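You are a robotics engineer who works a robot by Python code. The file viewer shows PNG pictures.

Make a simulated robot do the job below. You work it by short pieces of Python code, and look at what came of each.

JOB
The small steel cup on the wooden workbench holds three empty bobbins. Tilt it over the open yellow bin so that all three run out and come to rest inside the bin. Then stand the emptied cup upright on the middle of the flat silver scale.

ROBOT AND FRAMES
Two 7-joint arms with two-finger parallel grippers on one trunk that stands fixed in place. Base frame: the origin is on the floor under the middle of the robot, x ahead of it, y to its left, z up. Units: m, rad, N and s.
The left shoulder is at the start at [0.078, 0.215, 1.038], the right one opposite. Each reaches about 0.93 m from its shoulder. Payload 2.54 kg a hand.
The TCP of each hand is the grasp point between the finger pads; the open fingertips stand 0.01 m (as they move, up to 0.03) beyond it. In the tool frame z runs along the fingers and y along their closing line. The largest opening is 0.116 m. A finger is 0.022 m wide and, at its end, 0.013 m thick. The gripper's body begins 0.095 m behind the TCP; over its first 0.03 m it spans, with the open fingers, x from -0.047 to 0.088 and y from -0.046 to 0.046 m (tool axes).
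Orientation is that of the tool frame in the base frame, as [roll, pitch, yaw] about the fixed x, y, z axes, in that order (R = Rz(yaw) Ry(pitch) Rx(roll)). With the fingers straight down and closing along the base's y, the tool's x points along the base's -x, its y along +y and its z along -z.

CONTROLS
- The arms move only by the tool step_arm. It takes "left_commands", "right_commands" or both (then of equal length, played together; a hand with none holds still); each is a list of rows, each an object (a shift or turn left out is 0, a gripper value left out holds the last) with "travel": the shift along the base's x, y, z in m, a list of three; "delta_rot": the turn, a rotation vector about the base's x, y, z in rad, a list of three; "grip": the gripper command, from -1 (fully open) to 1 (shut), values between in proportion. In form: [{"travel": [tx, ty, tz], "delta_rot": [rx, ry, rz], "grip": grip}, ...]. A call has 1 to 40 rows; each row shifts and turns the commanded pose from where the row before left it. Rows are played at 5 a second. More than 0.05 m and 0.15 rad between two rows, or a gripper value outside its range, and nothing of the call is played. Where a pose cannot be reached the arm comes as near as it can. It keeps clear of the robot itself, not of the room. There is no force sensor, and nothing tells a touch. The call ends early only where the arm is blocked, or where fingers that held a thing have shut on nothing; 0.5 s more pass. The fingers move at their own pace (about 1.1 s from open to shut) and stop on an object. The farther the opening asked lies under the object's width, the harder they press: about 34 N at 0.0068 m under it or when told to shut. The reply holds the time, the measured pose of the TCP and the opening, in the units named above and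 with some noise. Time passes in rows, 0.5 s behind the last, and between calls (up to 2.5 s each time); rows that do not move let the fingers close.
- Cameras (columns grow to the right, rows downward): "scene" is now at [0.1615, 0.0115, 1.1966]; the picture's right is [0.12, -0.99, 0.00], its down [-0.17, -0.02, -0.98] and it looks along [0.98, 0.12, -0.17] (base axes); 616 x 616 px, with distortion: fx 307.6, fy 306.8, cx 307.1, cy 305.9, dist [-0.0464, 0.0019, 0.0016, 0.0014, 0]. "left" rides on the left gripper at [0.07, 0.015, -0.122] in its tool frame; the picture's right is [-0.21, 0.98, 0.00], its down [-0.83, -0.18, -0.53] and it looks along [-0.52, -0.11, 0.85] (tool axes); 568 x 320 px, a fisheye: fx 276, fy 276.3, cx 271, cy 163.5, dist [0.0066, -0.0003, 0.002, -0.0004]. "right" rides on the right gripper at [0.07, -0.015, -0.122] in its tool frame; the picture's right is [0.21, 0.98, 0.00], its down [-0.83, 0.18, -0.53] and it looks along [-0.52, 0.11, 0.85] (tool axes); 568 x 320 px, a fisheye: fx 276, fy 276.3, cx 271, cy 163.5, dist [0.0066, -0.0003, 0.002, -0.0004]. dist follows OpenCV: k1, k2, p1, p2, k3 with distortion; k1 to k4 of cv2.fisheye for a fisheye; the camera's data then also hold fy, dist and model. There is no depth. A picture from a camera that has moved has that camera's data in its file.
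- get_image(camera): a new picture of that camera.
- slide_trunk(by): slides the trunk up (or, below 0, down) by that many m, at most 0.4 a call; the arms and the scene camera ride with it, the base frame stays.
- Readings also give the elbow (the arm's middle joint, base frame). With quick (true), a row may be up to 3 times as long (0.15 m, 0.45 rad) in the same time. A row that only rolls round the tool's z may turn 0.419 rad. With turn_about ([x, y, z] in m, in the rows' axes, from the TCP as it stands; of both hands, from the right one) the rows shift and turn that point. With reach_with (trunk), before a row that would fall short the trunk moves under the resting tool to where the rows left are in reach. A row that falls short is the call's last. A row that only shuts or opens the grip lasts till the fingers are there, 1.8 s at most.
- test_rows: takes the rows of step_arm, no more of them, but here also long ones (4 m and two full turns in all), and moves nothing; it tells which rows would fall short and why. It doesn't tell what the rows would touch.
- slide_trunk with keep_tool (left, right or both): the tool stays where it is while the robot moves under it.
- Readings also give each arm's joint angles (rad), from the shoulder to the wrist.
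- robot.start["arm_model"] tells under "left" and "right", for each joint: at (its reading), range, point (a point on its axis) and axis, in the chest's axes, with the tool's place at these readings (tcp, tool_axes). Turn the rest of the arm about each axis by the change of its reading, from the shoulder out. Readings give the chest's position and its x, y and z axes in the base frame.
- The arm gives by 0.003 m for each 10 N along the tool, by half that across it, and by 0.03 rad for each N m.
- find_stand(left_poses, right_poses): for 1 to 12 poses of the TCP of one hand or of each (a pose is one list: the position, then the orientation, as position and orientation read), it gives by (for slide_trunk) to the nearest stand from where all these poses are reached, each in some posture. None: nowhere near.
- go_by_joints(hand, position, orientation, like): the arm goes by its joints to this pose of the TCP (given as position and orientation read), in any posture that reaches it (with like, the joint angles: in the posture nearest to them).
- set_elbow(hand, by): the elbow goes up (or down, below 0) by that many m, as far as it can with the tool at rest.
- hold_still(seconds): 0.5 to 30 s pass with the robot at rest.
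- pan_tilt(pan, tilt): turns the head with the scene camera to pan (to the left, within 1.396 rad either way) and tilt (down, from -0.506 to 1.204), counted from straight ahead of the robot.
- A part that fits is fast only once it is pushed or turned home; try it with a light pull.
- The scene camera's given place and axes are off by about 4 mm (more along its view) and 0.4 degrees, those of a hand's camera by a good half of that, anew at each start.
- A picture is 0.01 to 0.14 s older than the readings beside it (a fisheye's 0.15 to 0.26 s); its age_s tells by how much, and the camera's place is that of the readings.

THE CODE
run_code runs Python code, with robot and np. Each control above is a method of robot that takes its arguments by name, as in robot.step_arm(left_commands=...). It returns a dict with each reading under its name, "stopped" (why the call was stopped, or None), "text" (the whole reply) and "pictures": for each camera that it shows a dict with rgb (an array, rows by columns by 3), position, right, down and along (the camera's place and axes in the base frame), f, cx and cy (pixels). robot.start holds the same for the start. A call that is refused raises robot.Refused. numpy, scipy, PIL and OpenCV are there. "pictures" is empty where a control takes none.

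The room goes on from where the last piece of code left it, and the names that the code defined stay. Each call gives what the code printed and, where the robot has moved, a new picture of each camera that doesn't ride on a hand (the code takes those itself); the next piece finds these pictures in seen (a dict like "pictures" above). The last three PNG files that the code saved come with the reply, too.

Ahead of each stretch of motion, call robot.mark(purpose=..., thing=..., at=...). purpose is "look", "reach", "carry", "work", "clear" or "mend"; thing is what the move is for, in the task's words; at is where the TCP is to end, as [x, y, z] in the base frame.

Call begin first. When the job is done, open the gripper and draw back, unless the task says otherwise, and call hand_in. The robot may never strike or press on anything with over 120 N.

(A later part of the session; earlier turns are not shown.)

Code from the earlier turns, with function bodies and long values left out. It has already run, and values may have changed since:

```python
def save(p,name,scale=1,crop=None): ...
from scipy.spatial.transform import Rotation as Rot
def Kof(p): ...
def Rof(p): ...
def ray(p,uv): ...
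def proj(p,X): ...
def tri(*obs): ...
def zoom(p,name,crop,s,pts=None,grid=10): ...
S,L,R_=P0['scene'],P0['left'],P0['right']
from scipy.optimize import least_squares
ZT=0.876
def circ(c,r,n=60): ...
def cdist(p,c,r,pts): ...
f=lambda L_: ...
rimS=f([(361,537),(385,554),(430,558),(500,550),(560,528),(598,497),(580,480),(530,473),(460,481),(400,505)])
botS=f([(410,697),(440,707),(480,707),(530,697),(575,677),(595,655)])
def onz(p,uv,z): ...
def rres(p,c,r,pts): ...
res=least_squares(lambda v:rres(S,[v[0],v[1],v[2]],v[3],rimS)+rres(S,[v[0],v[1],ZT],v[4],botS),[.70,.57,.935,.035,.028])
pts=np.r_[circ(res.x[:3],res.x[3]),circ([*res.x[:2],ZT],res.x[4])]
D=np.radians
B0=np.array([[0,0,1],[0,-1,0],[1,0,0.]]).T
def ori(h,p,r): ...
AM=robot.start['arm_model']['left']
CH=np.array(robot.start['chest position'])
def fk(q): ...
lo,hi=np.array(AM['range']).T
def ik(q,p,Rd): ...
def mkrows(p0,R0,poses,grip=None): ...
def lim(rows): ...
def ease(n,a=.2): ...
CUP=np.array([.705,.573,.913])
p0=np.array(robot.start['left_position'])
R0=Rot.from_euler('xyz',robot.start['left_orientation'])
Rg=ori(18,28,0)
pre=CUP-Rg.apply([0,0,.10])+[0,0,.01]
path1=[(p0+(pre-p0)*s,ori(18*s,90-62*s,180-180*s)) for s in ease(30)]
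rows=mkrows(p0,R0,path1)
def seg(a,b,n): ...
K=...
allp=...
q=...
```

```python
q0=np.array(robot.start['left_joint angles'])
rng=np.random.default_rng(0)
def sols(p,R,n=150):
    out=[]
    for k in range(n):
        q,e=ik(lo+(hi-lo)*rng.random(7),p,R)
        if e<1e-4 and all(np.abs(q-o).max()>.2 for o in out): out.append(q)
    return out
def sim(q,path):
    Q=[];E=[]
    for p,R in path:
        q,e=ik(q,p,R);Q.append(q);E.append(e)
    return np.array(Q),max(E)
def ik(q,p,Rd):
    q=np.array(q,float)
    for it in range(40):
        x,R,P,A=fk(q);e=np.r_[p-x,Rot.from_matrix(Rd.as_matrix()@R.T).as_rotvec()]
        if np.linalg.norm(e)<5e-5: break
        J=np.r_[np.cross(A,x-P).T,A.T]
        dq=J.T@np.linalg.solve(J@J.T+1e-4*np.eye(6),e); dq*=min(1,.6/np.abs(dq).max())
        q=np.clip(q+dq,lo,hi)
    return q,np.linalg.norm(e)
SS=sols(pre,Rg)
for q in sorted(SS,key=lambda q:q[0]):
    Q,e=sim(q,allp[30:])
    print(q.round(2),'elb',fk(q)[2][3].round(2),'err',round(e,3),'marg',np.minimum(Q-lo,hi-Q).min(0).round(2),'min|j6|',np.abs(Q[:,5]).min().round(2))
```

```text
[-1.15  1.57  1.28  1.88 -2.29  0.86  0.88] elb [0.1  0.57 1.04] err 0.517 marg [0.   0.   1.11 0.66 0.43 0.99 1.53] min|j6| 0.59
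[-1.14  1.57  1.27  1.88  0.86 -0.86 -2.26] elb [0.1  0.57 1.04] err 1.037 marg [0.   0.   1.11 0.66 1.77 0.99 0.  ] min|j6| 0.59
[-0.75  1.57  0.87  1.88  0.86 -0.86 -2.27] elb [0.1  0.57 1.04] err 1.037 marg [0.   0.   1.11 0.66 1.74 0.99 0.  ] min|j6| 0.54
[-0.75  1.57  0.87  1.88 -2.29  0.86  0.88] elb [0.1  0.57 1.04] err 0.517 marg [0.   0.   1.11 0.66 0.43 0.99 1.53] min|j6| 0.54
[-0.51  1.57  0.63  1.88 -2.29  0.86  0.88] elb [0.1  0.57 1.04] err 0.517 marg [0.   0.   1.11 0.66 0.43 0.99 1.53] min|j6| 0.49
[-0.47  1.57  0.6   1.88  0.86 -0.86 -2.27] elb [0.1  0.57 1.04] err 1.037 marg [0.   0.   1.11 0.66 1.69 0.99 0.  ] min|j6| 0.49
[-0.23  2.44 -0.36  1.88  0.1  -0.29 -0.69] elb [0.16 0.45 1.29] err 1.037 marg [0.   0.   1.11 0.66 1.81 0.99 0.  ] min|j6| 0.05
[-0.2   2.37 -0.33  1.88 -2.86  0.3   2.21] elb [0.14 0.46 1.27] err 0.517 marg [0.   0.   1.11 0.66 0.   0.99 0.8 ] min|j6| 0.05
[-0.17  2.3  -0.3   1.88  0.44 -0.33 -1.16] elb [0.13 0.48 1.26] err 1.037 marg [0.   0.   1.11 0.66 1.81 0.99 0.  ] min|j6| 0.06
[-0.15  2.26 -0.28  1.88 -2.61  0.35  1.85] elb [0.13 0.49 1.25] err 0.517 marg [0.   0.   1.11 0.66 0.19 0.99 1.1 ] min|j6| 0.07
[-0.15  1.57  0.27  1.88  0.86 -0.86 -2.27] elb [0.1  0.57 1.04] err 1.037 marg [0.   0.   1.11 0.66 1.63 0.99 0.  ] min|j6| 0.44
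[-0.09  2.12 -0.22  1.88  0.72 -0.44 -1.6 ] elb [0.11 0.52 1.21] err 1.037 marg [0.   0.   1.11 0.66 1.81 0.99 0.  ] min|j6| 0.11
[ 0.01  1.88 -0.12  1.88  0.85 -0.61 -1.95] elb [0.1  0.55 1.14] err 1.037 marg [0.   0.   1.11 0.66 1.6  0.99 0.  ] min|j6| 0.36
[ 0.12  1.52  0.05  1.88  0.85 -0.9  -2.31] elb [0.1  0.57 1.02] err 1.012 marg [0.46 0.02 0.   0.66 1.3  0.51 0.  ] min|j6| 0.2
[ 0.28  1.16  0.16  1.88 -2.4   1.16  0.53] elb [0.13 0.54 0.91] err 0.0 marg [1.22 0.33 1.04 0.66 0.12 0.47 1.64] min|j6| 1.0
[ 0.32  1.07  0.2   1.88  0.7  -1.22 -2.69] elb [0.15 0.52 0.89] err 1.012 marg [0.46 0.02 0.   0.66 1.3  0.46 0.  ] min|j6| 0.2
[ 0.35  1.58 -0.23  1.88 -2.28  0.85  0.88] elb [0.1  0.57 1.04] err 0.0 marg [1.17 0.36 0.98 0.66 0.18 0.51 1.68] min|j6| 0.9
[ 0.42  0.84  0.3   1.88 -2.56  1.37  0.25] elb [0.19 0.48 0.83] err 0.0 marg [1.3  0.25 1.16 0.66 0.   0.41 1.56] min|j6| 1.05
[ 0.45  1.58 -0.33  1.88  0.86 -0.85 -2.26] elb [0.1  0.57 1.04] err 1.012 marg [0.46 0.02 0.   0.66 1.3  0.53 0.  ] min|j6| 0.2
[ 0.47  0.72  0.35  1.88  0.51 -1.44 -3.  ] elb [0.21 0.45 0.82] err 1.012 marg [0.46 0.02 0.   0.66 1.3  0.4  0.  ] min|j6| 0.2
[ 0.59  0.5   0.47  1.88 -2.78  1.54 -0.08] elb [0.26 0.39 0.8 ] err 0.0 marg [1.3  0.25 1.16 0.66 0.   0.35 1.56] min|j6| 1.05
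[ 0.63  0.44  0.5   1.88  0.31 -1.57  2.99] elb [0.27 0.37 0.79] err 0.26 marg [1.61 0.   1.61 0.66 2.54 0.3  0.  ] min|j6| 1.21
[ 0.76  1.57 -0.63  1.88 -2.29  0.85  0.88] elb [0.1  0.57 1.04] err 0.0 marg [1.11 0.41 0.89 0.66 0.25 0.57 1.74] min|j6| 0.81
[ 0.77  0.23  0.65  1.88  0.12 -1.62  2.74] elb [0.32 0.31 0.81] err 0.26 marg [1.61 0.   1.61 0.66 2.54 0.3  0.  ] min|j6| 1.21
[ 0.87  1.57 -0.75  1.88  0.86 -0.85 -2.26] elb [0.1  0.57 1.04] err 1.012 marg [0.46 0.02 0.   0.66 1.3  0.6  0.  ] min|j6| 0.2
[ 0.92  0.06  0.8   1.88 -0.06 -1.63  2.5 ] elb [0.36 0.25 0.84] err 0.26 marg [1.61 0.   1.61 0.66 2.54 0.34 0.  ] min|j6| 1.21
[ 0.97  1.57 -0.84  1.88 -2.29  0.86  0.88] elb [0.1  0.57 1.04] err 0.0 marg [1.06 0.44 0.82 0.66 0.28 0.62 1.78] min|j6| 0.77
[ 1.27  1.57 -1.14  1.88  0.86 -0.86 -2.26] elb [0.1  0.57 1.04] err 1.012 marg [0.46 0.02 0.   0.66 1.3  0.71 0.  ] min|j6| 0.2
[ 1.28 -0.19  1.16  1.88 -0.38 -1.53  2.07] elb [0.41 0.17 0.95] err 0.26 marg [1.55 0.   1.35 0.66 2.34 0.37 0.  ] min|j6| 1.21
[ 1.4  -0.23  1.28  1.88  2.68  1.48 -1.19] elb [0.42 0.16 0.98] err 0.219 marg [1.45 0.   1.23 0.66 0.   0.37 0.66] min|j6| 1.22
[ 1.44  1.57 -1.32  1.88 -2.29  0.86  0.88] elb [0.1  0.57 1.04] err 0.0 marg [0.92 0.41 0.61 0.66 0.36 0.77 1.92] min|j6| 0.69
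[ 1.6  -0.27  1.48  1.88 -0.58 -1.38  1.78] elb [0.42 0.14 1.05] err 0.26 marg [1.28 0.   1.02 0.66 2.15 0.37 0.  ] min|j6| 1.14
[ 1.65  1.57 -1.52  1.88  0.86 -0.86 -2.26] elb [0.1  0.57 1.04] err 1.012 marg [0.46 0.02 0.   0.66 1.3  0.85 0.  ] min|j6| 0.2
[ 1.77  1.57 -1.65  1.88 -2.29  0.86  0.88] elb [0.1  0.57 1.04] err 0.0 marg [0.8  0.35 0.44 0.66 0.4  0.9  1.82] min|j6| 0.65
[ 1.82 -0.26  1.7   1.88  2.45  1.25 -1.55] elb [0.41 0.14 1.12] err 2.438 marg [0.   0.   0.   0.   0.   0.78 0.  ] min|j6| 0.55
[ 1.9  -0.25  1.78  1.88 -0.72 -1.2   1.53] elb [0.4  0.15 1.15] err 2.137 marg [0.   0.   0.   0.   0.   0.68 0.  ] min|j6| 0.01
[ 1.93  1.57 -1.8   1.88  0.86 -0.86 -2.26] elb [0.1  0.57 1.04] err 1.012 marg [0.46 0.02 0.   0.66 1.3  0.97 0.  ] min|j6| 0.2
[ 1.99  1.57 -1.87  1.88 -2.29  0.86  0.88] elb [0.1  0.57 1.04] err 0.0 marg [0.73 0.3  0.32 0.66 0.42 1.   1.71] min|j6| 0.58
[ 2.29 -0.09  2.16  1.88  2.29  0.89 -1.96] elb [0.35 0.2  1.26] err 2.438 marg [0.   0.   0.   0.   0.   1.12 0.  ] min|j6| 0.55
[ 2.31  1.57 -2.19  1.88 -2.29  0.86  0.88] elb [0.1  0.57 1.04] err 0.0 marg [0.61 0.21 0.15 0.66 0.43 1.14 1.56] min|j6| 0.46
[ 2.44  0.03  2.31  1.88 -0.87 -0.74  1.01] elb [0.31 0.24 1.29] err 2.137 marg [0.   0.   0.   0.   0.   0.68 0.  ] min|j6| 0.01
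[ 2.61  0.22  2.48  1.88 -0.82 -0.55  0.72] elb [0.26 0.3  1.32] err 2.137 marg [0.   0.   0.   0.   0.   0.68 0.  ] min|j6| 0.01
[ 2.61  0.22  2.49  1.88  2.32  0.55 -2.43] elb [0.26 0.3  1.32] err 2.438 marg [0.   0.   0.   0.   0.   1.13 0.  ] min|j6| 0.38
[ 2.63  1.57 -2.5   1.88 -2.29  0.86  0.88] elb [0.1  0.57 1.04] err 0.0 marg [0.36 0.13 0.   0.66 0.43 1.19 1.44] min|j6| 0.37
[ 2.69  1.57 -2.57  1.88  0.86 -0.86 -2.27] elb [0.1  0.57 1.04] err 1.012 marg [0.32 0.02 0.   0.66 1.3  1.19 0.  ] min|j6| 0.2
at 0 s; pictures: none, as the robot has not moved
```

```python
CUP=np.array([.705,.573,.910]); HG,PG=18,22
Rg=ori(HG,PG,0); pre=CUP-Rg.apply([0,0,.11])+[0,0,.025]; print(pre)
K=[[*pre,HG,PG,0],[*CUP,HG,PG,0],[.69,.55,1.0,15,PG,0],[.76,-.12,1.075,-12,PG,0],[.78,-.15,1.07,-12,15,140],[.76,-.10,1.08,-12,PG,0],[.766,.122,.93,-5,PG,0]]
pp=[]
for a,b in zip(K[:-1],K[1:]): pp+=seg(a,b,10)
cands={}
for name,like in dict(a=[0.28,1.16,0.16,1.88,-2.4,1.16,0.53],b=[0.76,1.57,-0.63,1.88,-2.29,0.85,0.88],c=[0.2,1.35,0.1,1.88,-2.3,1.0,0.7],d=[1.2,1.57,-1.1,1.88,-2.29,0.85,0.88]).items():
    q,e=ik(like,pre,Rg); cands[name]=q
    Q,e=sim(q,pp); print(name,q.round(2),e)
    for i in range(4,len(Q),5): print('   ',i,Q[i].round(2),fk(Q[i])[2][3].round(2),fk(Q[i])[2][5].round(2))
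    print('  way',[fk(q0+(q-q0)*s)[0].round(2).tolist() for s in np.linspace(0,1,9)])
```

```text
[0.60800153 0.54148329 0.97620673]
a [ 0.11  1.12  0.31  1.97 -2.48  1.08  0.56] 0.0010852207876420707
    4 [ 0.29  1.09  0.08  1.79 -2.54  0.97  0.54] [0.14 0.53 0.89] [0.45 0.49 1.03]
    9 [ 0.46  1.   -0.08  1.59 -2.58  0.87  0.46] [0.18 0.51 0.87] [0.5  0.51 1.  ]
    14 [ 0.53  1.04 -0.08  1.64 -2.51  0.95  0.44] [0.18 0.52 0.89] [0.49 0.5  1.04]
    19 [ 0.61  1.07 -0.09  1.67 -2.44  1.04  0.41] [0.19 0.52 0.91] [0.48 0.49 1.09]
    24 [ 1.02  0.57 -0.53  1.88 -2.77  1.44  0.63] [0.34 0.4  0.89] [0.51 0.21 1.13]
    29 [ 1.4  -0.03 -0.93  1.34 -2.86  1.34  0.81] [0.42 0.19 0.99] [ 0.55 -0.07  1.16]
    34 [ 1.61  0.05 -1.29  1.29 -2.69  1.18 -0.12] [0.43 0.21 1.05] [ 0.55 -0.09  1.15]
    39 [ 1.82  0.03 -1.66  1.24 -2.56  1.02 -1.05] [0.42 0.21 1.12] [ 0.56 -0.1   1.13]
    44 [ 1.61  0.08 -1.29  1.32 -2.68  1.18 -0.12] [0.43 0.22 1.06] [ 0.55 -0.08  1.15]
    49 [ 1.4   0.02 -0.93  1.38 -2.83  1.35  0.8 ] [0.42 0.21 0.99] [ 0.55 -0.05  1.17]
    54 [ 1.21  0.29 -0.91  1.62 -2.86  1.3   0.82] [0.4  0.3  0.93] [0.55 0.04 1.09]
    59 [ 1.04  0.55 -0.9   1.73 -2.86  1.14  0.87] [0.35 0.39 0.89] [0.55 0.14 1.02]
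  way [[0.33, 0.23, 1.26], [0.38, 0.31, 1.24], [0.43, 0.38, 1.2], [0.46, 0.45, 1.16], [0.5, 0.5, 1.12], [0.53, 0.54, 1.07], [0.56, 0.56, 1.03], [0.59, 0.56, 1.0], [0.61, 0.54, 0.98]]
b [ 0.71  1.68 -0.69  1.97 -2.47  0.73  1.12] 3.2369699890586362e-06
    4 [ 0.71  1.48 -0.67  1.79 -2.52  0.72  0.99] [0.12 0.56 1.01] [0.45 0.49 1.03]
    9 [ 0.76  1.3  -0.69  1.59 -2.55  0.68  0.86] [0.16 0.55 0.97] [0.5  0.51 1.  ]
    14 [ 0.83  1.33 -0.67  1.64 -2.44  0.75  0.77] [0.16 0.55 0.98] [0.49 0.5  1.04]
    19 [ 0.91  1.35 -0.65  1.67 -2.34  0.83  0.68] [0.16 0.55 0.99] [0.48 0.49 1.09]
    24 [ 1.19  0.74 -0.81  1.88 -2.65  1.35  0.84] [0.33 0.44 0.95] [0.51 0.21 1.13]
    29 [ 1.45  0.01 -1.01  1.34 -2.8   1.32  0.88] [0.43 0.2  1.  ] [ 0.55 -0.07  1.16]
    34 [ 1.66  0.06 -1.37  1.29 -2.64  1.15 -0.06] [0.43 0.22 1.07] [ 0.55 -0.09  1.15]
    39 [ 1.87  0.03 -1.73  1.24 -2.52  0.99 -1.  ] [0.41 0.2  1.14] [ 0.56 -0.1   1.13]
    44 [ 1.66  0.09 -1.37  1.32 -2.63  1.15 -0.07] [0.43 0.23 1.07] [ 0.55 -0.08  1.15]
    49 [ 1.45  0.06 -1.01  1.38 -2.77  1.32  0.87] [0.43 0.22 1.01] [ 0.55 -0.05  1.17]
    54 [ 1.27  0.33 -1.01  1.62 -2.81  1.28  0.9 ] [0.4  0.31 0.95] [0.55 0.04 1.09]
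    59 [ 1.1   0.58 -0.98  1.73 -2.84  1.13  0.93] [0.35 0.39 0.91] [0.55 0.14 1.02]
  way [[0.33, 0.23, 1.26], [0.38, 0.32, 1.24], [0.42, 0.42, 1.21], [0.45, 0.5, 1.18], [0.47, 0.57, 1.14], [0.5, 0.61, 1.1], [0.53, 0.62, 1.05], [0.57, 0.6, 1.01], [0.61, 0.54, 0.98]]
c [-0.08  1.32  0.35  1.97 -2.45  0.95  0.76] 0.001085220788102266
    4 [ 0.32  1.34 -0.15  1.79 -2.51  0.82  0.81] [0.12 0.56 0.96] [0.45 0.49 1.03]
    9 [ 0.52  1.15 -0.29  1.59 -2.55  0.78  0.64] [0.17 0.53 0.92] [0.5  0.51 1.  ]
    14 [ 0.59  1.19 -0.29  1.64 -2.47  0.86  0.6 ] [0.17 0.54 0.94] [0.49 0.5  1.04]
    19 [ 0.68  1.21 -0.29  1.67 -2.38  0.94  0.54] [0.17 0.54 0.95] [0.48 0.49 1.09]
    24 [ 1.07  0.64 -0.63  1.88 -2.73  1.41  0.71] [0.34 0.42 0.91] [0.51 0.21 1.13]
    29 [ 1.4  -0.03 -0.93  1.34 -2.86  1.34  0.81] [0.42 0.19 0.99] [ 0.55 -0.07  1.16]
    34 [ 1.61  0.05 -1.29  1.29 -2.69  1.18 -0.12] [0.43 0.21 1.05] [ 0.55 -0.09  1.15]
    39 [ 1.82  0.03 -1.66  1.24 -2.56  1.02 -1.05] [0.42 0.21 1.12] [ 0.56 -0.1   1.13]
    44 [ 1.61  0.08 -1.29  1.32 -2.68  1.18 -0.12] [0.43 0.22 1.06] [ 0.55 -0.08  1.15]
    49 [ 1.4   0.02 -0.93  1.38 -2.83  1.35  0.8 ] [0.42 0.21 0.99] [ 0.55 -0.05  1.17]
    54 [ 1.21  0.29 -0.91  1.62 -2.86  1.3   0.82] [0.4  0.3  0.93] [0.55 0.04 1.09]
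    59 [ 1.04  0.55 -0.9   1.73 -2.86  1.14  0.87] [0.35 0.39 0.89] [0.55 0.14 1.02]
  way [[0.33, 0.23, 1.26], [0.39, 0.3, 1.23], [0.44, 0.37, 1.2], [0.48, 0.43, 1.16], [0.52, 0.48, 1.12], [0.55, 0.52, 1.08], [0.57, 0.54, 1.04], [0.59, 0.55, 1.0], [0.61, 0.54, 0.98]]
d [ 1.18  1.64 -1.12  1.97 -2.46  0.76  1.06] 4.750567440243502e-05
    4 [ 1.15  1.51 -1.15  1.79 -2.53  0.7   1.05] [0.12 0.56 1.03] [0.45 0.49 1.03]
    9 [ 1.14  1.37 -1.17  1.59 -2.56  0.62  1.02] [0.16 0.55 1.01] [0.5  0.51 1.  ]
    14 [ 1.21  1.4  -1.14  1.64 -2.43  0.69  0.89] [0.15 0.56 1.02] [0.49 0.5  1.04]
    19 [ 1.29  1.41 -1.11  1.67 -2.32  0.76  0.77] [0.15 0.56 1.02] [0.48 0.49 1.09]
    24 [ 1.43  0.86 -1.13  1.88 -2.56  1.24  1.02] [0.32 0.47 1.01] [0.51 0.21 1.13]
    29 [ 1.59  0.08 -1.23  1.34 -2.64  1.25  1.03] [0.43 0.22 1.05] [ 0.55 -0.07  1.16]
    34 [ 1.8   0.08 -1.57  1.29 -2.51  1.08  0.07] [0.42 0.22 1.12] [ 0.55 -0.09  1.15]
    39 [ 2.   -0.01 -1.92  1.24 -2.41  0.9  -0.87] [0.4  0.19 1.18] [ 0.56 -0.1   1.13]
    44 [ 1.8   0.11 -1.57  1.32 -2.5   1.08  0.07] [0.42 0.23 1.12] [ 0.55 -0.08  1.15]
    49 [ 1.6   0.13 -1.22  1.38 -2.61  1.25  1.02] [0.43 0.24 1.05] [ 0.55 -0.05  1.17]
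    54 [ 1.45  0.41 -1.25  1.62 -2.69  1.21  1.08] [0.4  0.34 1.  ] [0.55 0.04 1.09]
    59 [ 1.3   0.66 -1.26  1.73 -2.78  1.06  1.13] [0.36 0.42 0.97] [0.55 0.14 1.02]
  way [[0.33, 0.23, 1.26], [0.37, 0.34, 1.25], [0.39, 0.44, 1.22], [0.41, 0.54, 1.18], [0.43, 0.61, 1.13], [0.46, 0.65, 1.08], [0.5, 0.65, 1.03], [0.55, 0.62, 1.0], [0.61, 0.54, 0.98]]
at 0 s; pictures: none, as the robot has not moved
```

```python
ql,e=ik([0.92,1.62,-0.88,1.97,-2.46,0.75,1.1],pre,Rg); print(ql.round(2),e)
robot.mark(purpose='reach',thing='small steel cup',at=CUP.tolist())
r=robot.go_by_joints(hand='left',position=pre.tolist(),orientation=Rg.as_euler('xyz').tolist(),like=ql.tolist())
print(r['text'])
L1=robot.get_image(camera='left')['pictures']['left']
pts=np.r_[circ([.705,.573,.937],.036),circ([.705,.573,ZT],.029)]
save(L1,'l.png',2); zoom(L1,'a.png',(170,60,370,240),5,pts)
```

```text
[ 0.92  1.66 -0.88  1.97 -2.47  0.75  1.08] 1.2956499042141584e-06
t: 4.5
left_position: [0.6082, 0.5405, 0.9763]
left_orientation: [3.14, -1.188, 0.317]
left_opening: 0.116
left_joint angles: [0.88, 1.665, -0.845, 1.972, -2.47, 0.742, 1.096]
left_elbow: [0.073, 0.5627, 1.0592]
right_position: [0.3258, -0.0672, 1.2659]
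right_orientation: [-3.141, -0.001, -3.138]
right_opening: 0.1161
right_joint angles: [2.759, 0.426, -1.733, 1.438, -0.496, 2.011, -1.963]
right_elbow: [0.2016, -0.3422, 1.3398]
trunk travel left (down, up): [-0.275, 0.014]
chest position: [0.047, 0.0007, 1.0366]
chest axes: [[1.0, 0.0, 0.0], [0.0, 1.0, 0.0001], [0.0, -0.0001, 1.0]]
head pan, tilt: [0.122, 0.176]
at 5 s; pictures: scene, l.png, a.png
```

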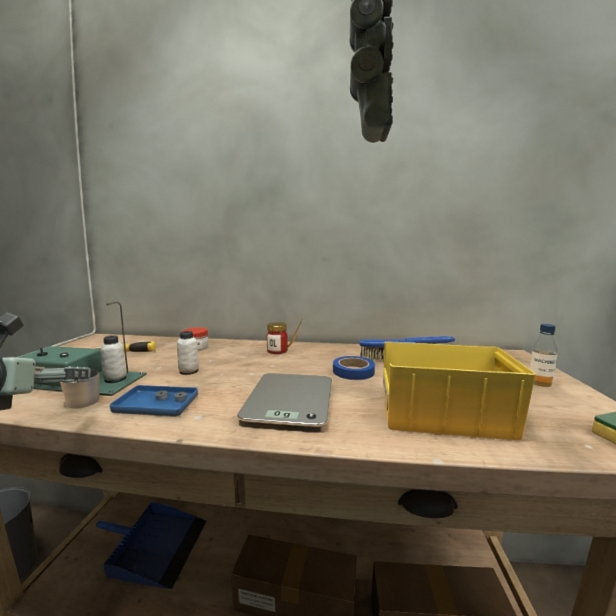

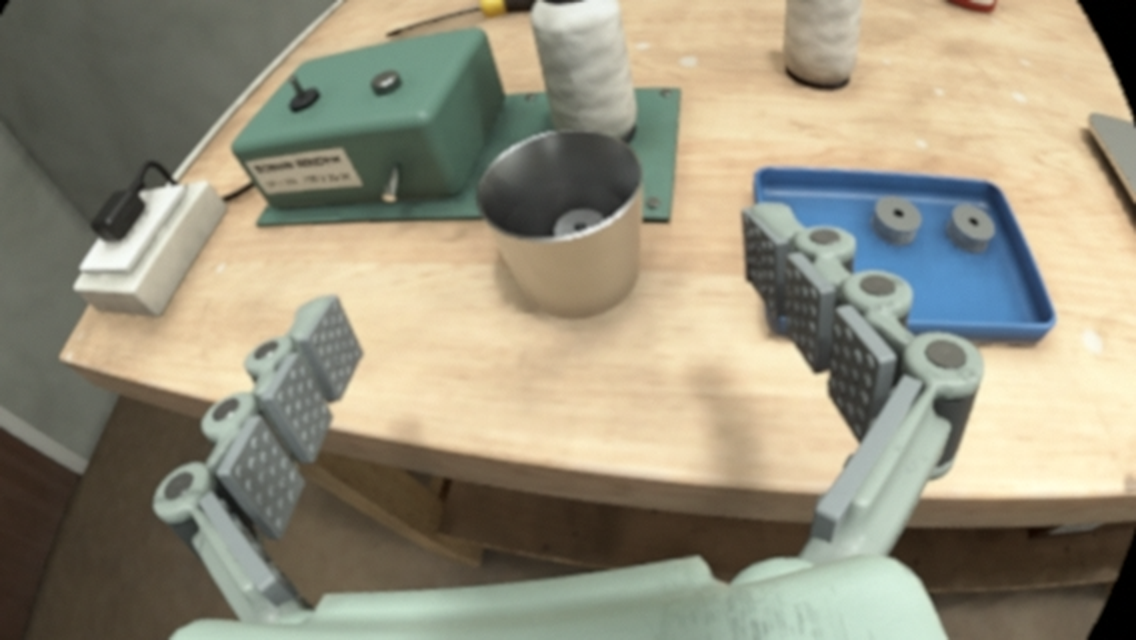

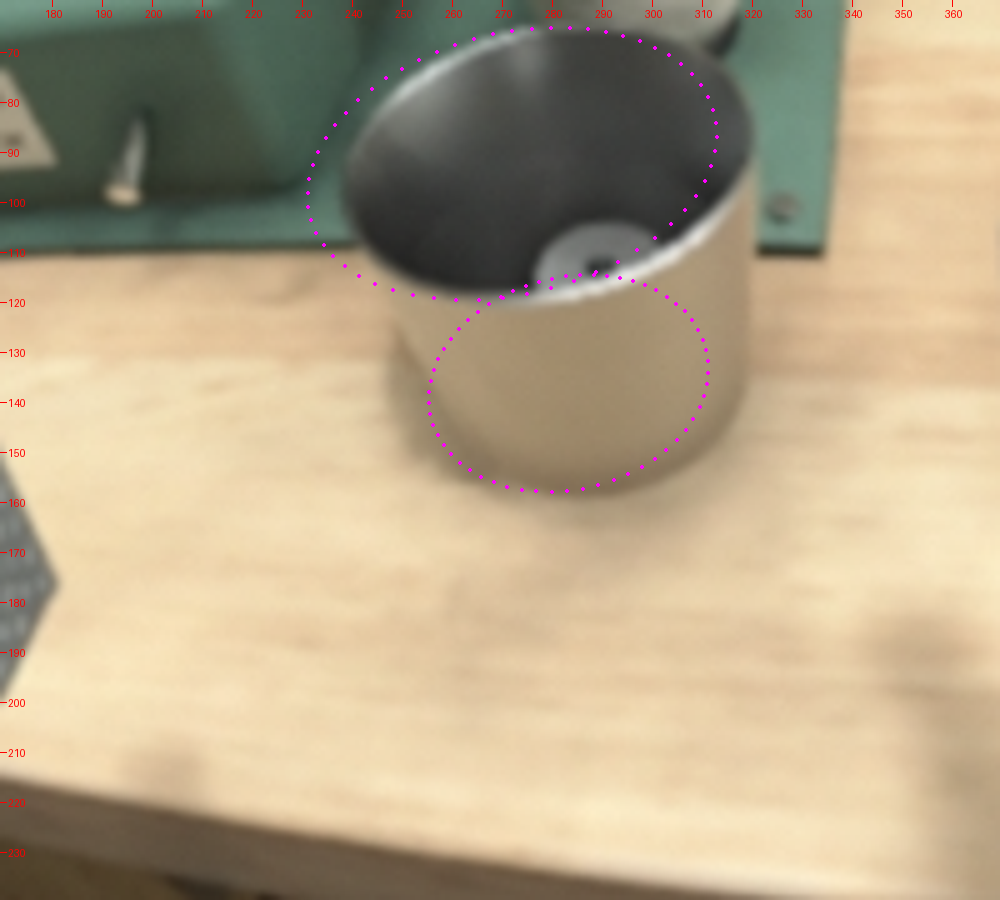

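```python
f=lambda L_:[(170+x/5-.5,60+y/5-.5) for x,y in L_]
rimL=f([(340,190),(352,140),(400,82),(470,40),(540,24),(620,26),(700,52),(748,105),(754,150),(735,205),(680,255),(610,290),(530,305),(450,298),(385,268),(350,230)])
botL=f([(440,455),(500,487),(570,498),(640,487),(700,450),(738,400)])
res=least_squares(lambda v:np.r_[np.array(rres(S,v[:3],v[3],rimS))*.4,rres(L1,v[:3],v[3],rimL),rres(L1,[v[0],v[1],ZT],v[4],botL)],[.70,.57,.935,.035,.028])
print(res.x,np.round(res.fun*1000,1))
for z in [.93,.935,.94]:
    rr=least_squares(lambda v:rres(L1,[v[0],v[1],z],v[2],rimL),[.7,.57,.035]);print(z,rr.x,rr.cost)
print('plate corner',tri((S,(112,394)),(L1,(334,109))))
print('plate far corner',tri((S,(146,372)),(L1,(340,44)),(L,(409.5,221.5))))
print('screw',tri((S,(110.3,391)),(L1,(326,101))))
print('bobbin',tri((S,(180.3,394)),(L,(354.5,204.5)),(R_,(385.5,239)),(L1,(486,110.5))))
print('bobbin',tri((S,(161,392.8)),(L,(371.5,201)),(L1,(449.5,106))))
print('knob',tri((S,(64,354)),(L1,(192.5,39.5))))
# finger tip symmetry
def tcp(r): return np.array(r['left_position']),Rot.from_euler('xyz',r['left_orientation'])
p,R=tcp(r)
for uv in [(168,148),(181,176),(371,105),(372.5,138)]:
    o,d=ray(L1,uv);o=R.inv().apply(o-p);d=R.inv().apply(d);s=np.sign(uv[0]-271)
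    print((o+d*(s*.058-o[1])/d[1]).round(4))
```

```text
[0.70408024 0.56733852 0.93824539 0.03679734 0.03038433] [ 1.2  0.8  1.2  1.7 -0.2 -1.7 -1.4  1.4  3.5  1.6 -2.  -1.6 -0.5  0.9
  0.4 -0.5 -0.3 -0.1  0.2  1.1  1.1  1.3  0.7 -0.4 -1.6 -1.9  4.1  0.3
 -1.3 -1.4 -1.5 -0.2]
0.93 [0.71377132 0.56995448 0.03863247] 5.675468775973762e-06
0.935 [0.70793305 0.56775427 0.03739978] 5.319060221401511e-06
0.94 [0.70209478 0.56555407 0.03616709] 4.974208364449609e-06
plate corner (array([0.734 , 0.5238, 0.8847]), [array([ 0.6, -0.7]), array([-0.7,  1.6])])
plate far corner (array([0.8489, 0.5201, 0.889 ]), [array([-0.5,  0.3]), array([2.1, 3.7]), array([1. , 1.8])])
screw (array([0.7407, 0.5327, 0.8887]), [array([ 0.7, -0.9]), array([-0.8,  2. ])])
bobbin (array([0.7374, 0.3579, 0.8935]), [array([0.6, 0. ]), array([1.2, 2.5]), array([ 0.2, -0.6]), array([0.6, 5. ])])
bobbin (array([0.7348, 0.402 , 0.8946]), [array([ 0.5, -0. ]), array([1.3, 2. ]), array([1. , 6.1])])
knob (array([0.7684, 0.6749, 0.9591]), [array([ 0.3, -0.3]), array([-0.2,  0.8])])
[ 0.0126 -0.058   0.0087]
[-0.0072 -0.058   0.0092]
[0.0091 0.058  0.0201]
[-0.0124  0.058   0.0203]
at 5 s; pictures: none, as the robot has not moved
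```

```python
for uv in [(371,105),(389,123),(394,128),(410,146),(417,156),(440,182)]:
    o,d=ray(L1,uv);o=R.inv().apply(o-p);d=R.inv().apply(d)
    print((o+d*(.0558-o[1])/d[1]).round(4))
CUP=np.array([.702,.565,.914])
G=CUP-ori(HG,0,0).apply([0,0,.004])
def bez(P,s):
    P=[np.array(x,float) for x in P]
    while len(P)>1: P=[a+(b-a)*s for a,b in zip(P[:-1],P[1:])]
    return P[0]
path=[(bez([pre,G-Rg.apply([0,0,.06]),G],s),Rg) for s in ease(9,.35)]
rows=mkrows(pre,Rg,path,-1); print(lim(rows))
robot.mark(purpose='reach',thing='small steel cup',at=G.tolist())
r=robot.step_arm(left_commands=rows+[{'grip':1}])
print(r['text'])
L2=robot.get_image(camera='left')['pictures']['left'];save(L2,'l.png',2)
S2=robot.get_image(camera='scene')['pictures']['scene'];zoom(S2,'a.png',(0,290,210,430),6)
```

```text
[0.0121 0.0558 0.0131]
[ 0.0134  0.0558 -0.0132]
[ 0.0137  0.0558 -0.0192]
[ 0.0141  0.0558 -0.0359]
[ 0.0135  0.0558 -0.0424]
[ 0.0147  0.0558 -0.0602]
(np.float64(0.019462483653908375), np.float64(0.0))
t: 8.1
left_position: [0.6974, 0.5629, 0.9143]
left_orientation: [-3.14, -1.184, 0.313]
left_opening: 0.0668
left_joint angles: [0.874, 1.356, -0.852, 1.639, -2.571, 0.682, 0.962]
left_elbow: [0.1553, 0.5541, 0.9906]
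right_position: [0.3257, -0.0671, 1.2659]
right_orientation: [-3.141, -0.001, -3.138]
right_opening: 0.1161
right_joint angles: [2.759, 0.424, -1.733, 1.438, -0.496, 2.011, -1.963]
right_elbow: [0.2016, -0.3422, 1.3398]
left joints allow a turn about the tool's z of: [4.189, -3.142]
trunk travel left (down, up): [-0.275, 0.014]
chest position: [0.047, 0.0007, 1.0366]
chest axes: [[1.0, 0.0, 0.0], [0.0, 1.0, 0.0], [0.0, 0.0, 1.0]]
head pan, tilt: [0.122, 0.176]
at 8 s; pictures: scene, l.png, a.png
```

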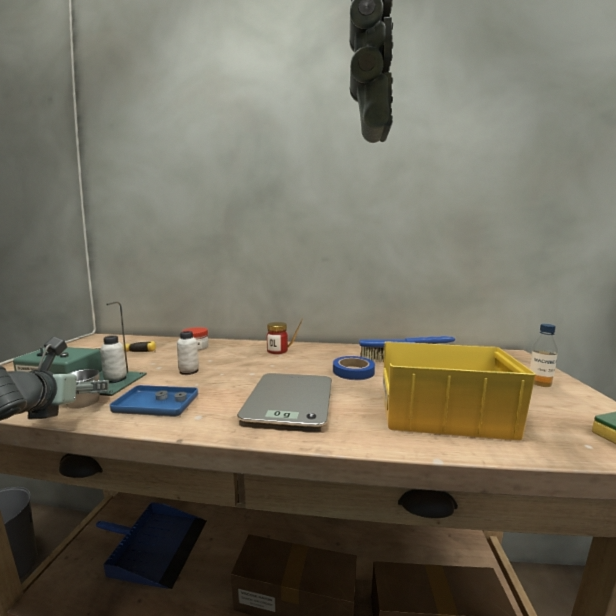

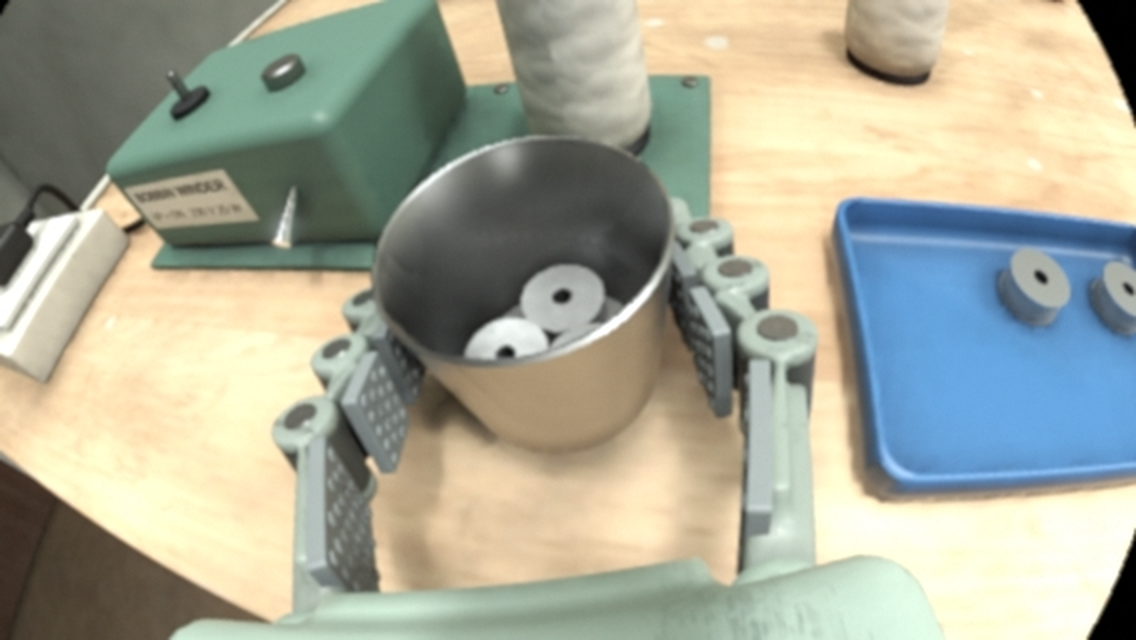

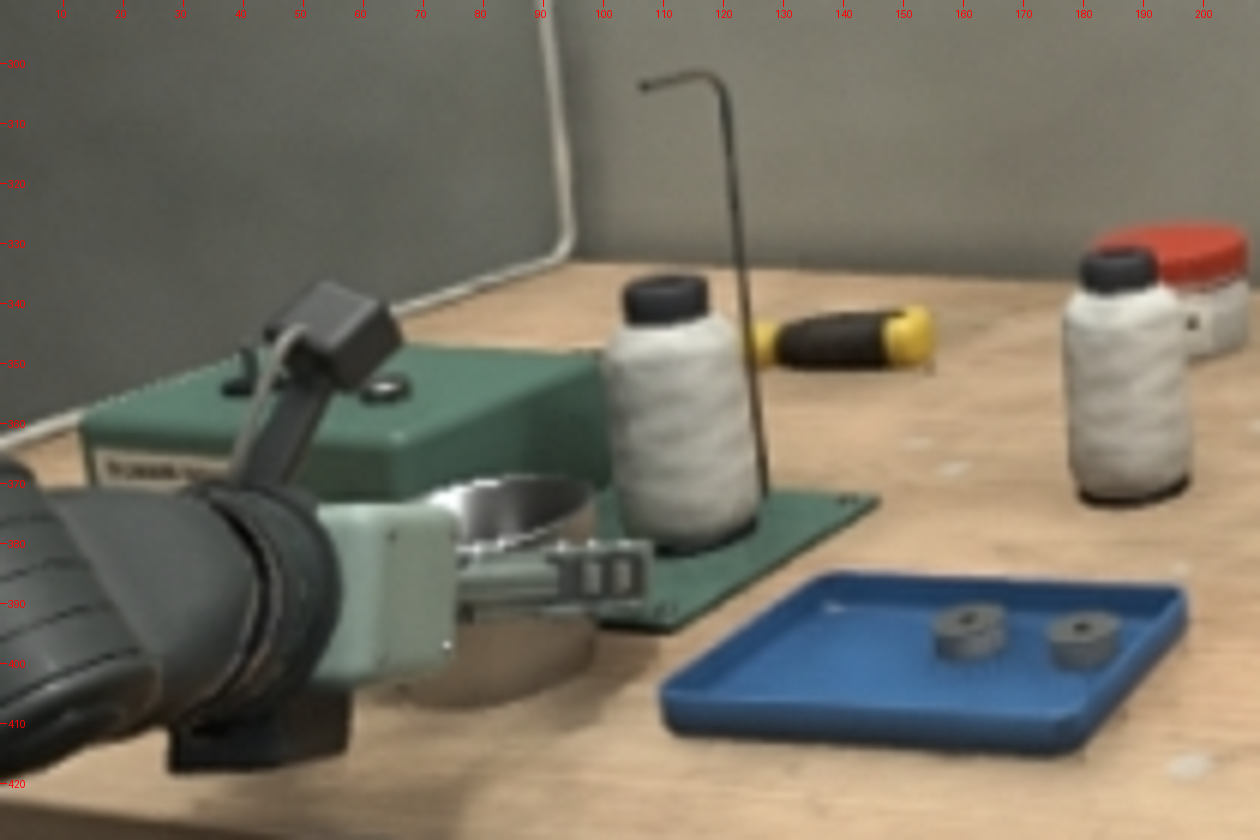

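```python
pG,RG=tcp(r); qn=np.array(r['left_joint angles'])
f=lambda L_:[(x/2-.5,y/2-.5) for x,y in L_]
rim2=f([(373,280),(385,228),(430,177),(490,146),(550,135),(610,146),(655,178),(674,225),(665,275),(620,325),(560,355),(490,368),(430,355),(390,322)])
for z in [.935,.94,.945]:
    rr=least_squares(lambda v:rres(L2,[v[0],v[1],z],v[2],rim2),[.7,.57,.035]);print(z,rr.x,np.round(rr.fun*1000,1))
print('plate corner',tri((L2,(354.5,37.5)),(L1,(340,44))),tri((L2,(76,132)),(L1,(128.5,111.5))))
def arc(P,n,a=.25):
    ss=np.linspace(0,1,400);X=np.array([bez(P,s) for s in ss]);l=np.r_[0,np.cumsum(np.linalg.norm(np.diff(X,axis=0),axis=1))]
    return [(bez(P,np.interp(e*l[-1],l,ss)),e) for e in ease(n,a)]
A=np.array([.772,-.165,1.065]); HP=-14
carry=[(x,ori(HG+(HP-HG)*np.clip((e-.05)/.95,0,1),PG,0)) for x,e in arc([G,G+[-.01,0,.17],[.74,.2,1.09],A],26)]
Bp=np.array([.776,-.172,1.052])
pour=[(A+(Bp-A)*s,ori(HP,PG+(13-PG)*s,142*s)) for s in ease(26,.25)]
rows=mkrows(G,Rg,carry);print(lim(rows),lim(mkrows(*carry[-1],pour)))
print(robot.test_rows(left_commands=mkrows(G,Rg,carry[1::2]+pour[1::2]))['text'])
Q,e=sim(qn,carry+pour);print(e);print(Q[3::6].round(2))
# clearance of a rough hand model from the bin's walls
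def box(a,b,n=5): return np.array(np.meshgrid(*[np.linspace(a[i],b[i],n) for i in range(3)])).reshape(3,-1).T
cupT=RG.inv().apply(np.r_[circ([.702,.565,.94],.037),circ([.702,.565,.878],.03)]-pG)
parts=dict(cup=cupT,fing=box([-.015,-.065,-.095],[.015,.065,-.02]),tips=box([-.013,-.052,-.02],[.013,.052,.028]),body=box([-.047,-.046,-.16],[.035,.046,-.095]),cam=box([.04,-.008,-.155],[.10,.04,-.105]))
C=np.array([[.688,-.071],[.679,-.309],[.823,-.315],[.829,-.079]])
W=np.array([[*(C[i]+(C[(i+1)%4]-C[i])*s),z] for i in range(4) for s in np.linspace(0,1,60) for z in [.96,.98,1.0]])
from scipy.spatial import cKDTree
T=cKDTree(W)
for k,v in parts.items(): print(k,min(T.query(R.apply(v)+p)[0].min() for p,R in carry).round(3),min(T.query(R.apply(v)+p)[0].min() for p,R in pour).round(3))
uT=RG.inv().apply([0,0,1])
for p,R in pour[12::3]+pour[-1:]:
    rim=R.apply(cupT[:60])+p;print(np.degrees(np.arccos(R.apply(uT)[2])).round(),R.apply(uT).round(2),rim[rim[:,2].argmin()].round(3))
```

```text
0.935 [0.70400169 0.56681815 0.03651615] [-0.3  0.   0.3  0.4  0.5 -0.4 -0.8 -0.4  0.5  0.5  0.2  0.4 -0.1 -0.7]
0.94 [0.6992135  0.56426842 0.03442473] [-0.3  0.   0.3  0.4  0.5 -0.4 -0.7 -0.4  0.5  0.4  0.2  0.4 -0.1 -0.7]
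0.945 [0.69442532 0.5617187  0.03233331] [-0.3  0.   0.3  0.3  0.5 -0.4 -0.7 -0.4  0.4  0.4  0.2  0.3 -0.1 -0.6]
plate corner (array([0.8933, 0.5252, 0.867 ]), [array([-0.3, -0.7]), array([0.3, 0.5])]) (array([0.7343, 0.8076, 0.8817]), [array([-0.1, -0.4]), array([0.1, 0.4])])
(np.float64(0.04105712279377009), np.float64(0.03008938950806641)) (np.float64(0.0007829203190162499), np.float64(0.12709975945031793))
every row is in reach
2.547855289072859e-05
[[ 0.97  1.35 -0.82  1.67 -2.47  0.78  0.85]
 [ 1.24  1.03 -0.81  1.83 -2.48  1.21  0.8 ]
 [ 1.39  0.53 -0.97  1.73 -2.64  1.39  0.89]
 [ 1.49  0.04 -1.09  1.32 -2.74  1.27  0.93]
 [ 1.51 -0.07 -1.12  1.18 -2.75  1.2   0.89]
 [ 1.6  -0.03 -1.28  1.2  -2.68  1.14  0.46]
 [ 1.72  0.   -1.51  1.22 -2.61  1.05 -0.1 ]
 [ 1.85 -0.01 -1.75  1.23 -2.57  0.96 -0.65]
 [ 1.91 -0.02 -1.86  1.24 -2.55  0.92 -0.89]]
cup 0.033 0.03
fing 0.06 0.011
tips 0.046 0.026
body 0.057 0.021
cam 0.141 0.026
66.0 [-0.47 -0.78  0.4 ] [ 0.759 -0.205  1.035]
86.0 [-0.59 -0.81  0.06] [ 0.763 -0.196  1.02 ]
106.0 [-0.65 -0.71 -0.28] [ 0.769 -0.184  1.01 ]
122.0 [-0.66 -0.53 -0.53] [ 0.779 -0.177  1.006]
128.0 [-0.65 -0.43 -0.62] [ 0.783 -0.175  1.005]
129.0 [-0.65 -0.43 -0.63] [ 0.783 -0.174  1.005]
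at 8 s; pictures: scene
```

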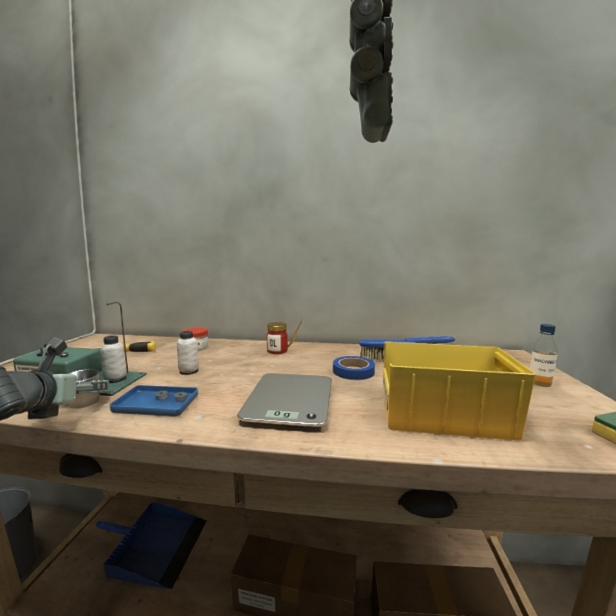

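```python
robot.mark(purpose='carry',thing='small steel cup',at=A.tolist())
r=robot.step_arm(left_commands=mkrows(G,Rg,carry,1))
print(r['text'])
L3=robot.get_image(camera='left')['pictures']['left'];save(L3,'l.png',2)
S3=robot.get_image(camera='scene')['pictures']['scene'];zoom(S3,'a.png',(330,230,570,450),5)
R3=robot.get_image(camera='right')['pictures']['right'];save(R3,'r.png',2)
```

```text
t: 13.7
left_position: [0.7727, -0.165, 1.0643]
left_orientation: [-3.135, -1.184, -0.252]
left_opening: 0.0668
left_joint angles: [1.62, -0.026, -1.293, 1.182, -2.615, 1.15, 1.042]
left_elbow: [0.4289, 0.1889, 1.0628]
right_position: [0.3258, -0.0672, 1.2659]
right_orientation: [3.14, -0.001, -3.138]
right_opening: 0.1161
right_joint angles: [2.758, 0.429, -1.733, 1.447, -0.496, 2.004, -1.96]
right_elbow: [0.2015, -0.3415, 1.342]
left joints allow a turn about the tool's z of: [4.538, -2.094]
trunk travel left (down, up): [-0.275, 0.014]
chest position: [0.0479, -0.0002, 1.0401]
chest axes: [[1.0, 0.0, -0.0001], [0.0, 1.0, 0.0001], [0.0001, -0.0001, 1.0]]
head pan, tilt: [0.122, 0.176]
at 14 s; pictures: scene, l.png, a.png, r.png
```

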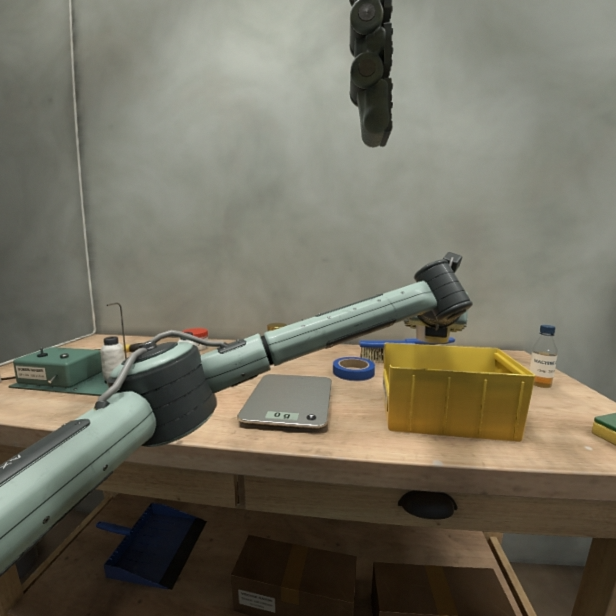

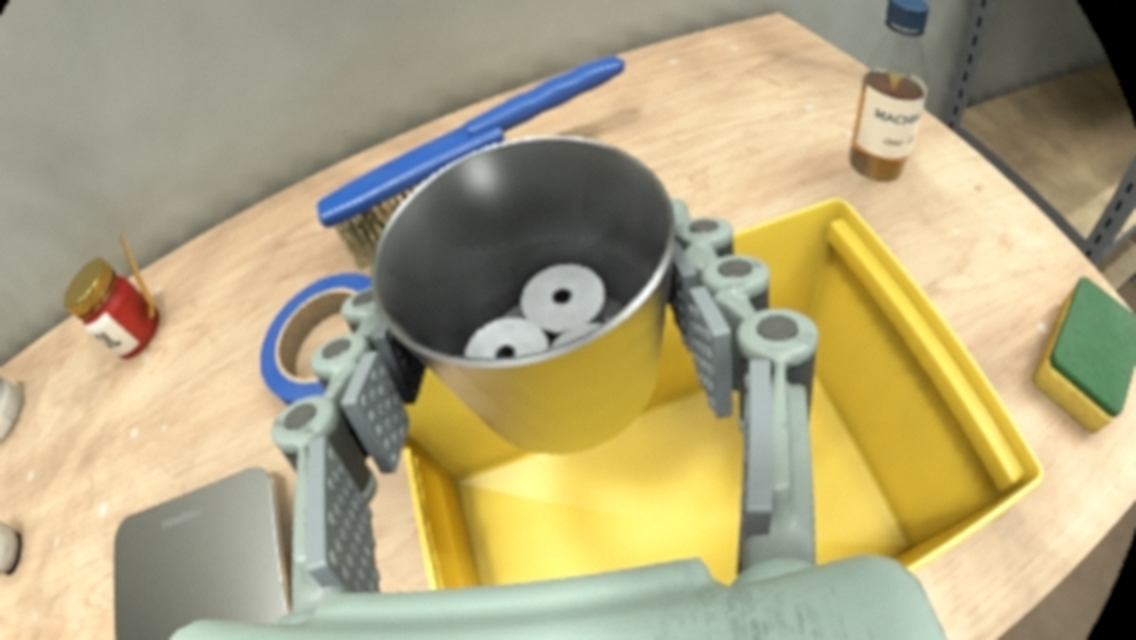

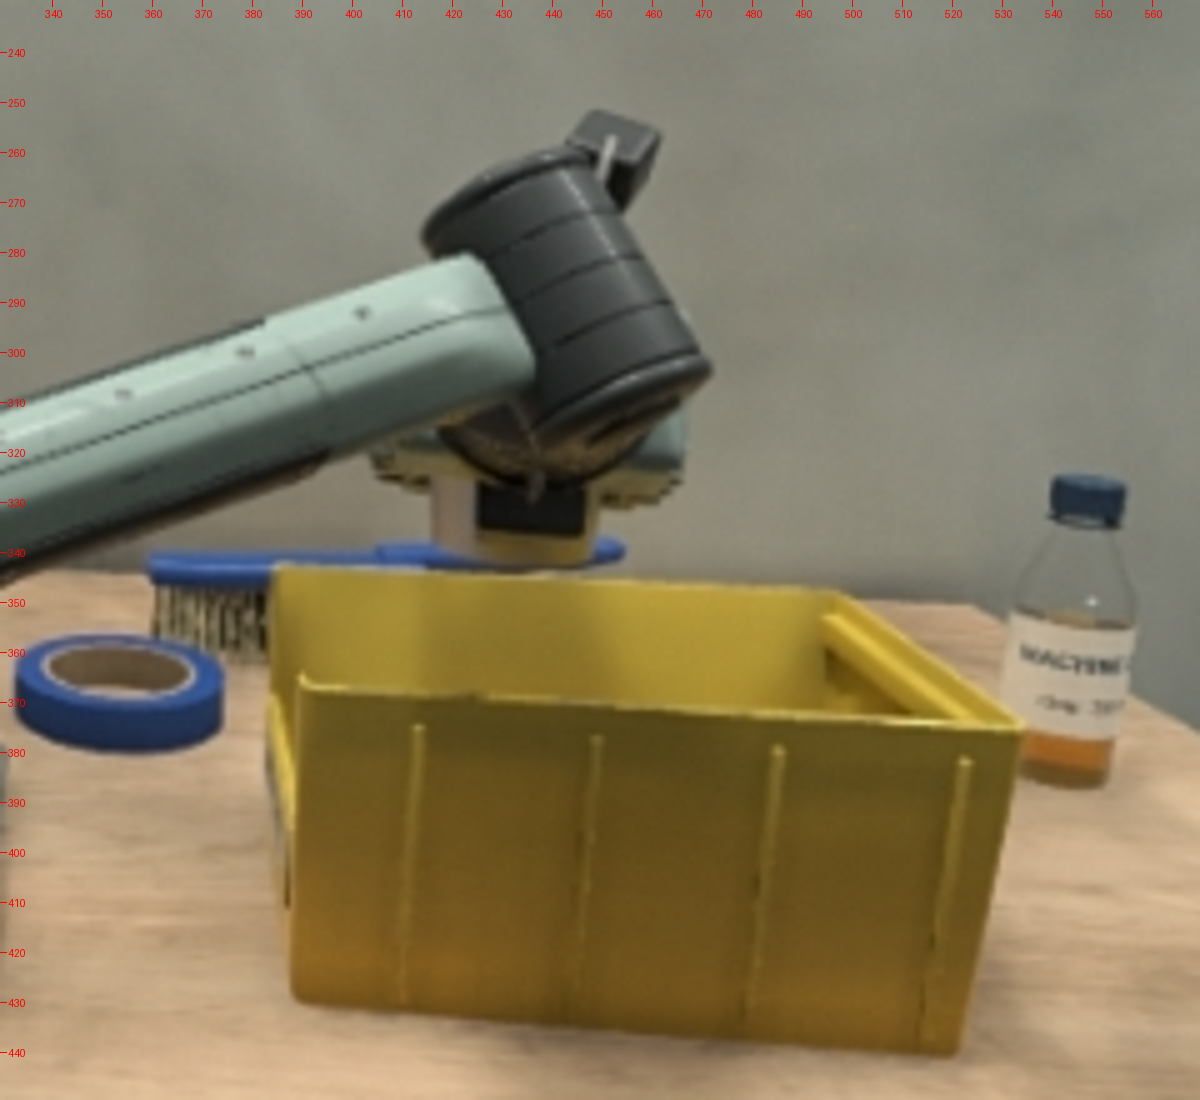

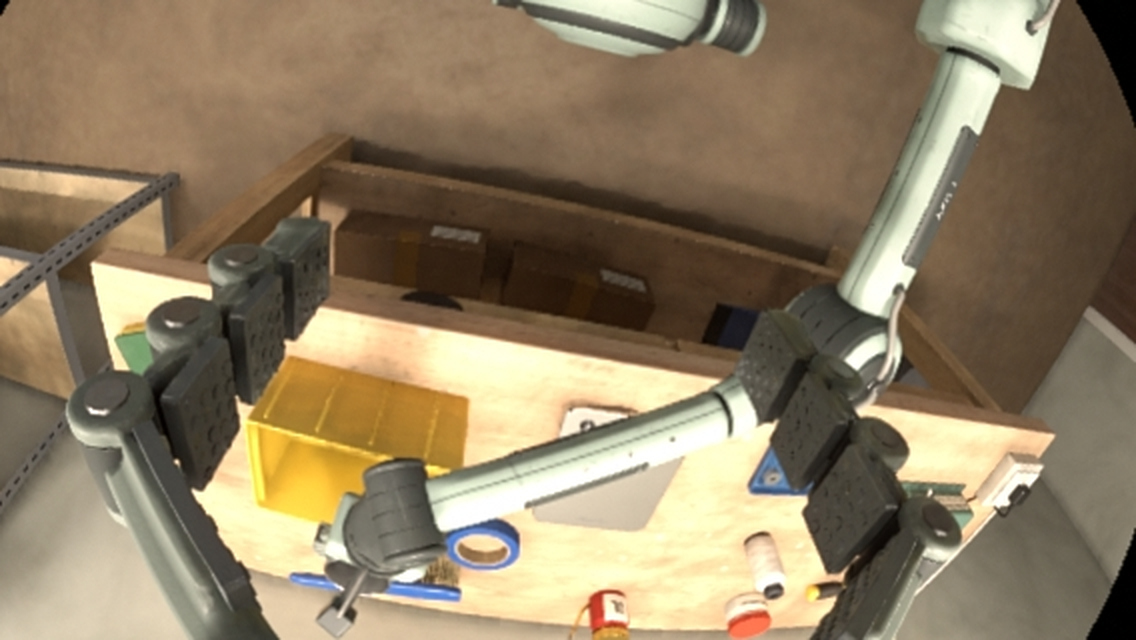

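```python
print(tri((S,(535,374)),(R_,(123.5,210)),(L3,(521,237.5))))
print(tri((S,(498,346.5)),(R_,(128.5,252)),(L3,(420,98.5))))
print(onz(L3,(230,240),.88),onz(L3,(455,271),.88))
print(robot.test_rows(left_commands=mkrows(*carry[-1],pour))['text'])
```

```text
(array([ 0.6732, -0.306 ,  1.0001]), [array([ 0.6, -0.7]), array([ 0.1, -0.4]), array([-1.3,  0.3])])
(array([ 0.8228, -0.3153,  0.9995]), [array([0.4, 0.2]), array([0.3, 0.2]), array([ 0.1, -0. ])])
[ 0.82445586 -0.08772456  0.88      ] [ 0.68044552 -0.30490256  0.88      ]
every row is in reach
at 14 s; pictures: scene
```

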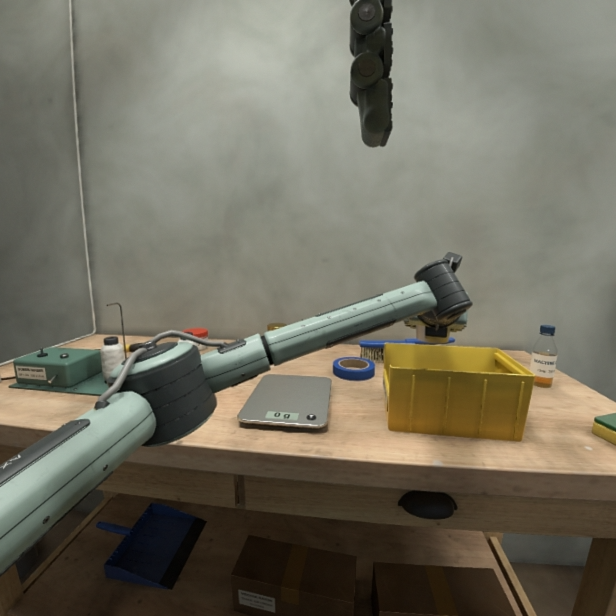

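```python
v=np.interp(np.arange(28)+.5,[0,3,10,15,25,28],[0,1,1,.6,.5,0]); ss=np.cumsum(v)/v.sum()
pour=[(A+(Bp-A)*s,ori(HP,PG+(13-PG)*s,142*s)) for s in ss]
rows=mkrows(*carry[-1],pour,1);print(lim(rows))
robot.mark(purpose='work',thing='small steel cup',at=Bp.tolist())
r=robot.step_arm(left_commands=rows)
print(r['text'])
L4=robot.get_image(camera='left')['pictures']['left'];save(L4,'l.png',2)
S4=robot.get_image(camera='scene')['pictures']['scene'];zoom(S4,'a.png',(330,230,570,450),5)
R4=robot.get_image(camera='right')['pictures']['right'];save(R4,'r.png',2)
```

```text
(np.float64(0.0008158431221749503), np.float64(0.13244443676022413))
t: 19.7
left_position: [0.7752, -0.1707, 1.0521]
left_orientation: [-1.936, 0.874, -2.1]
left_opening: 0.0668
left_joint angles: [2.021, -0.061, -2.023, 1.244, -2.463, 0.848, -0.763]
left_elbow: [0.3966, 0.1762, 1.1816]
right_position: [0.3258, -0.0671, 1.2659]
right_orientation: [-3.141, -0.001, -3.138]
right_opening: 0.1161
right_joint angles: [2.758, 0.426, -1.733, 1.438, -0.496, 2.011, -1.962]
right_elbow: [0.2021, -0.3428, 1.3395]
left joints allow a turn about the tool's z of: [2.618, -4.189]
trunk travel left (down, up): [-0.275, 0.014]
chest position: [0.0486, 0.0001, 1.0384]
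chest axes: [[1.0, 0.0, -0.0001], [0.0, 1.0, 0.0], [0.0001, 0.0, 1.0]]
head pan, tilt: [0.122, 0.176]
at 20 s; pictures: scene, l.png, a.png, r.png
```

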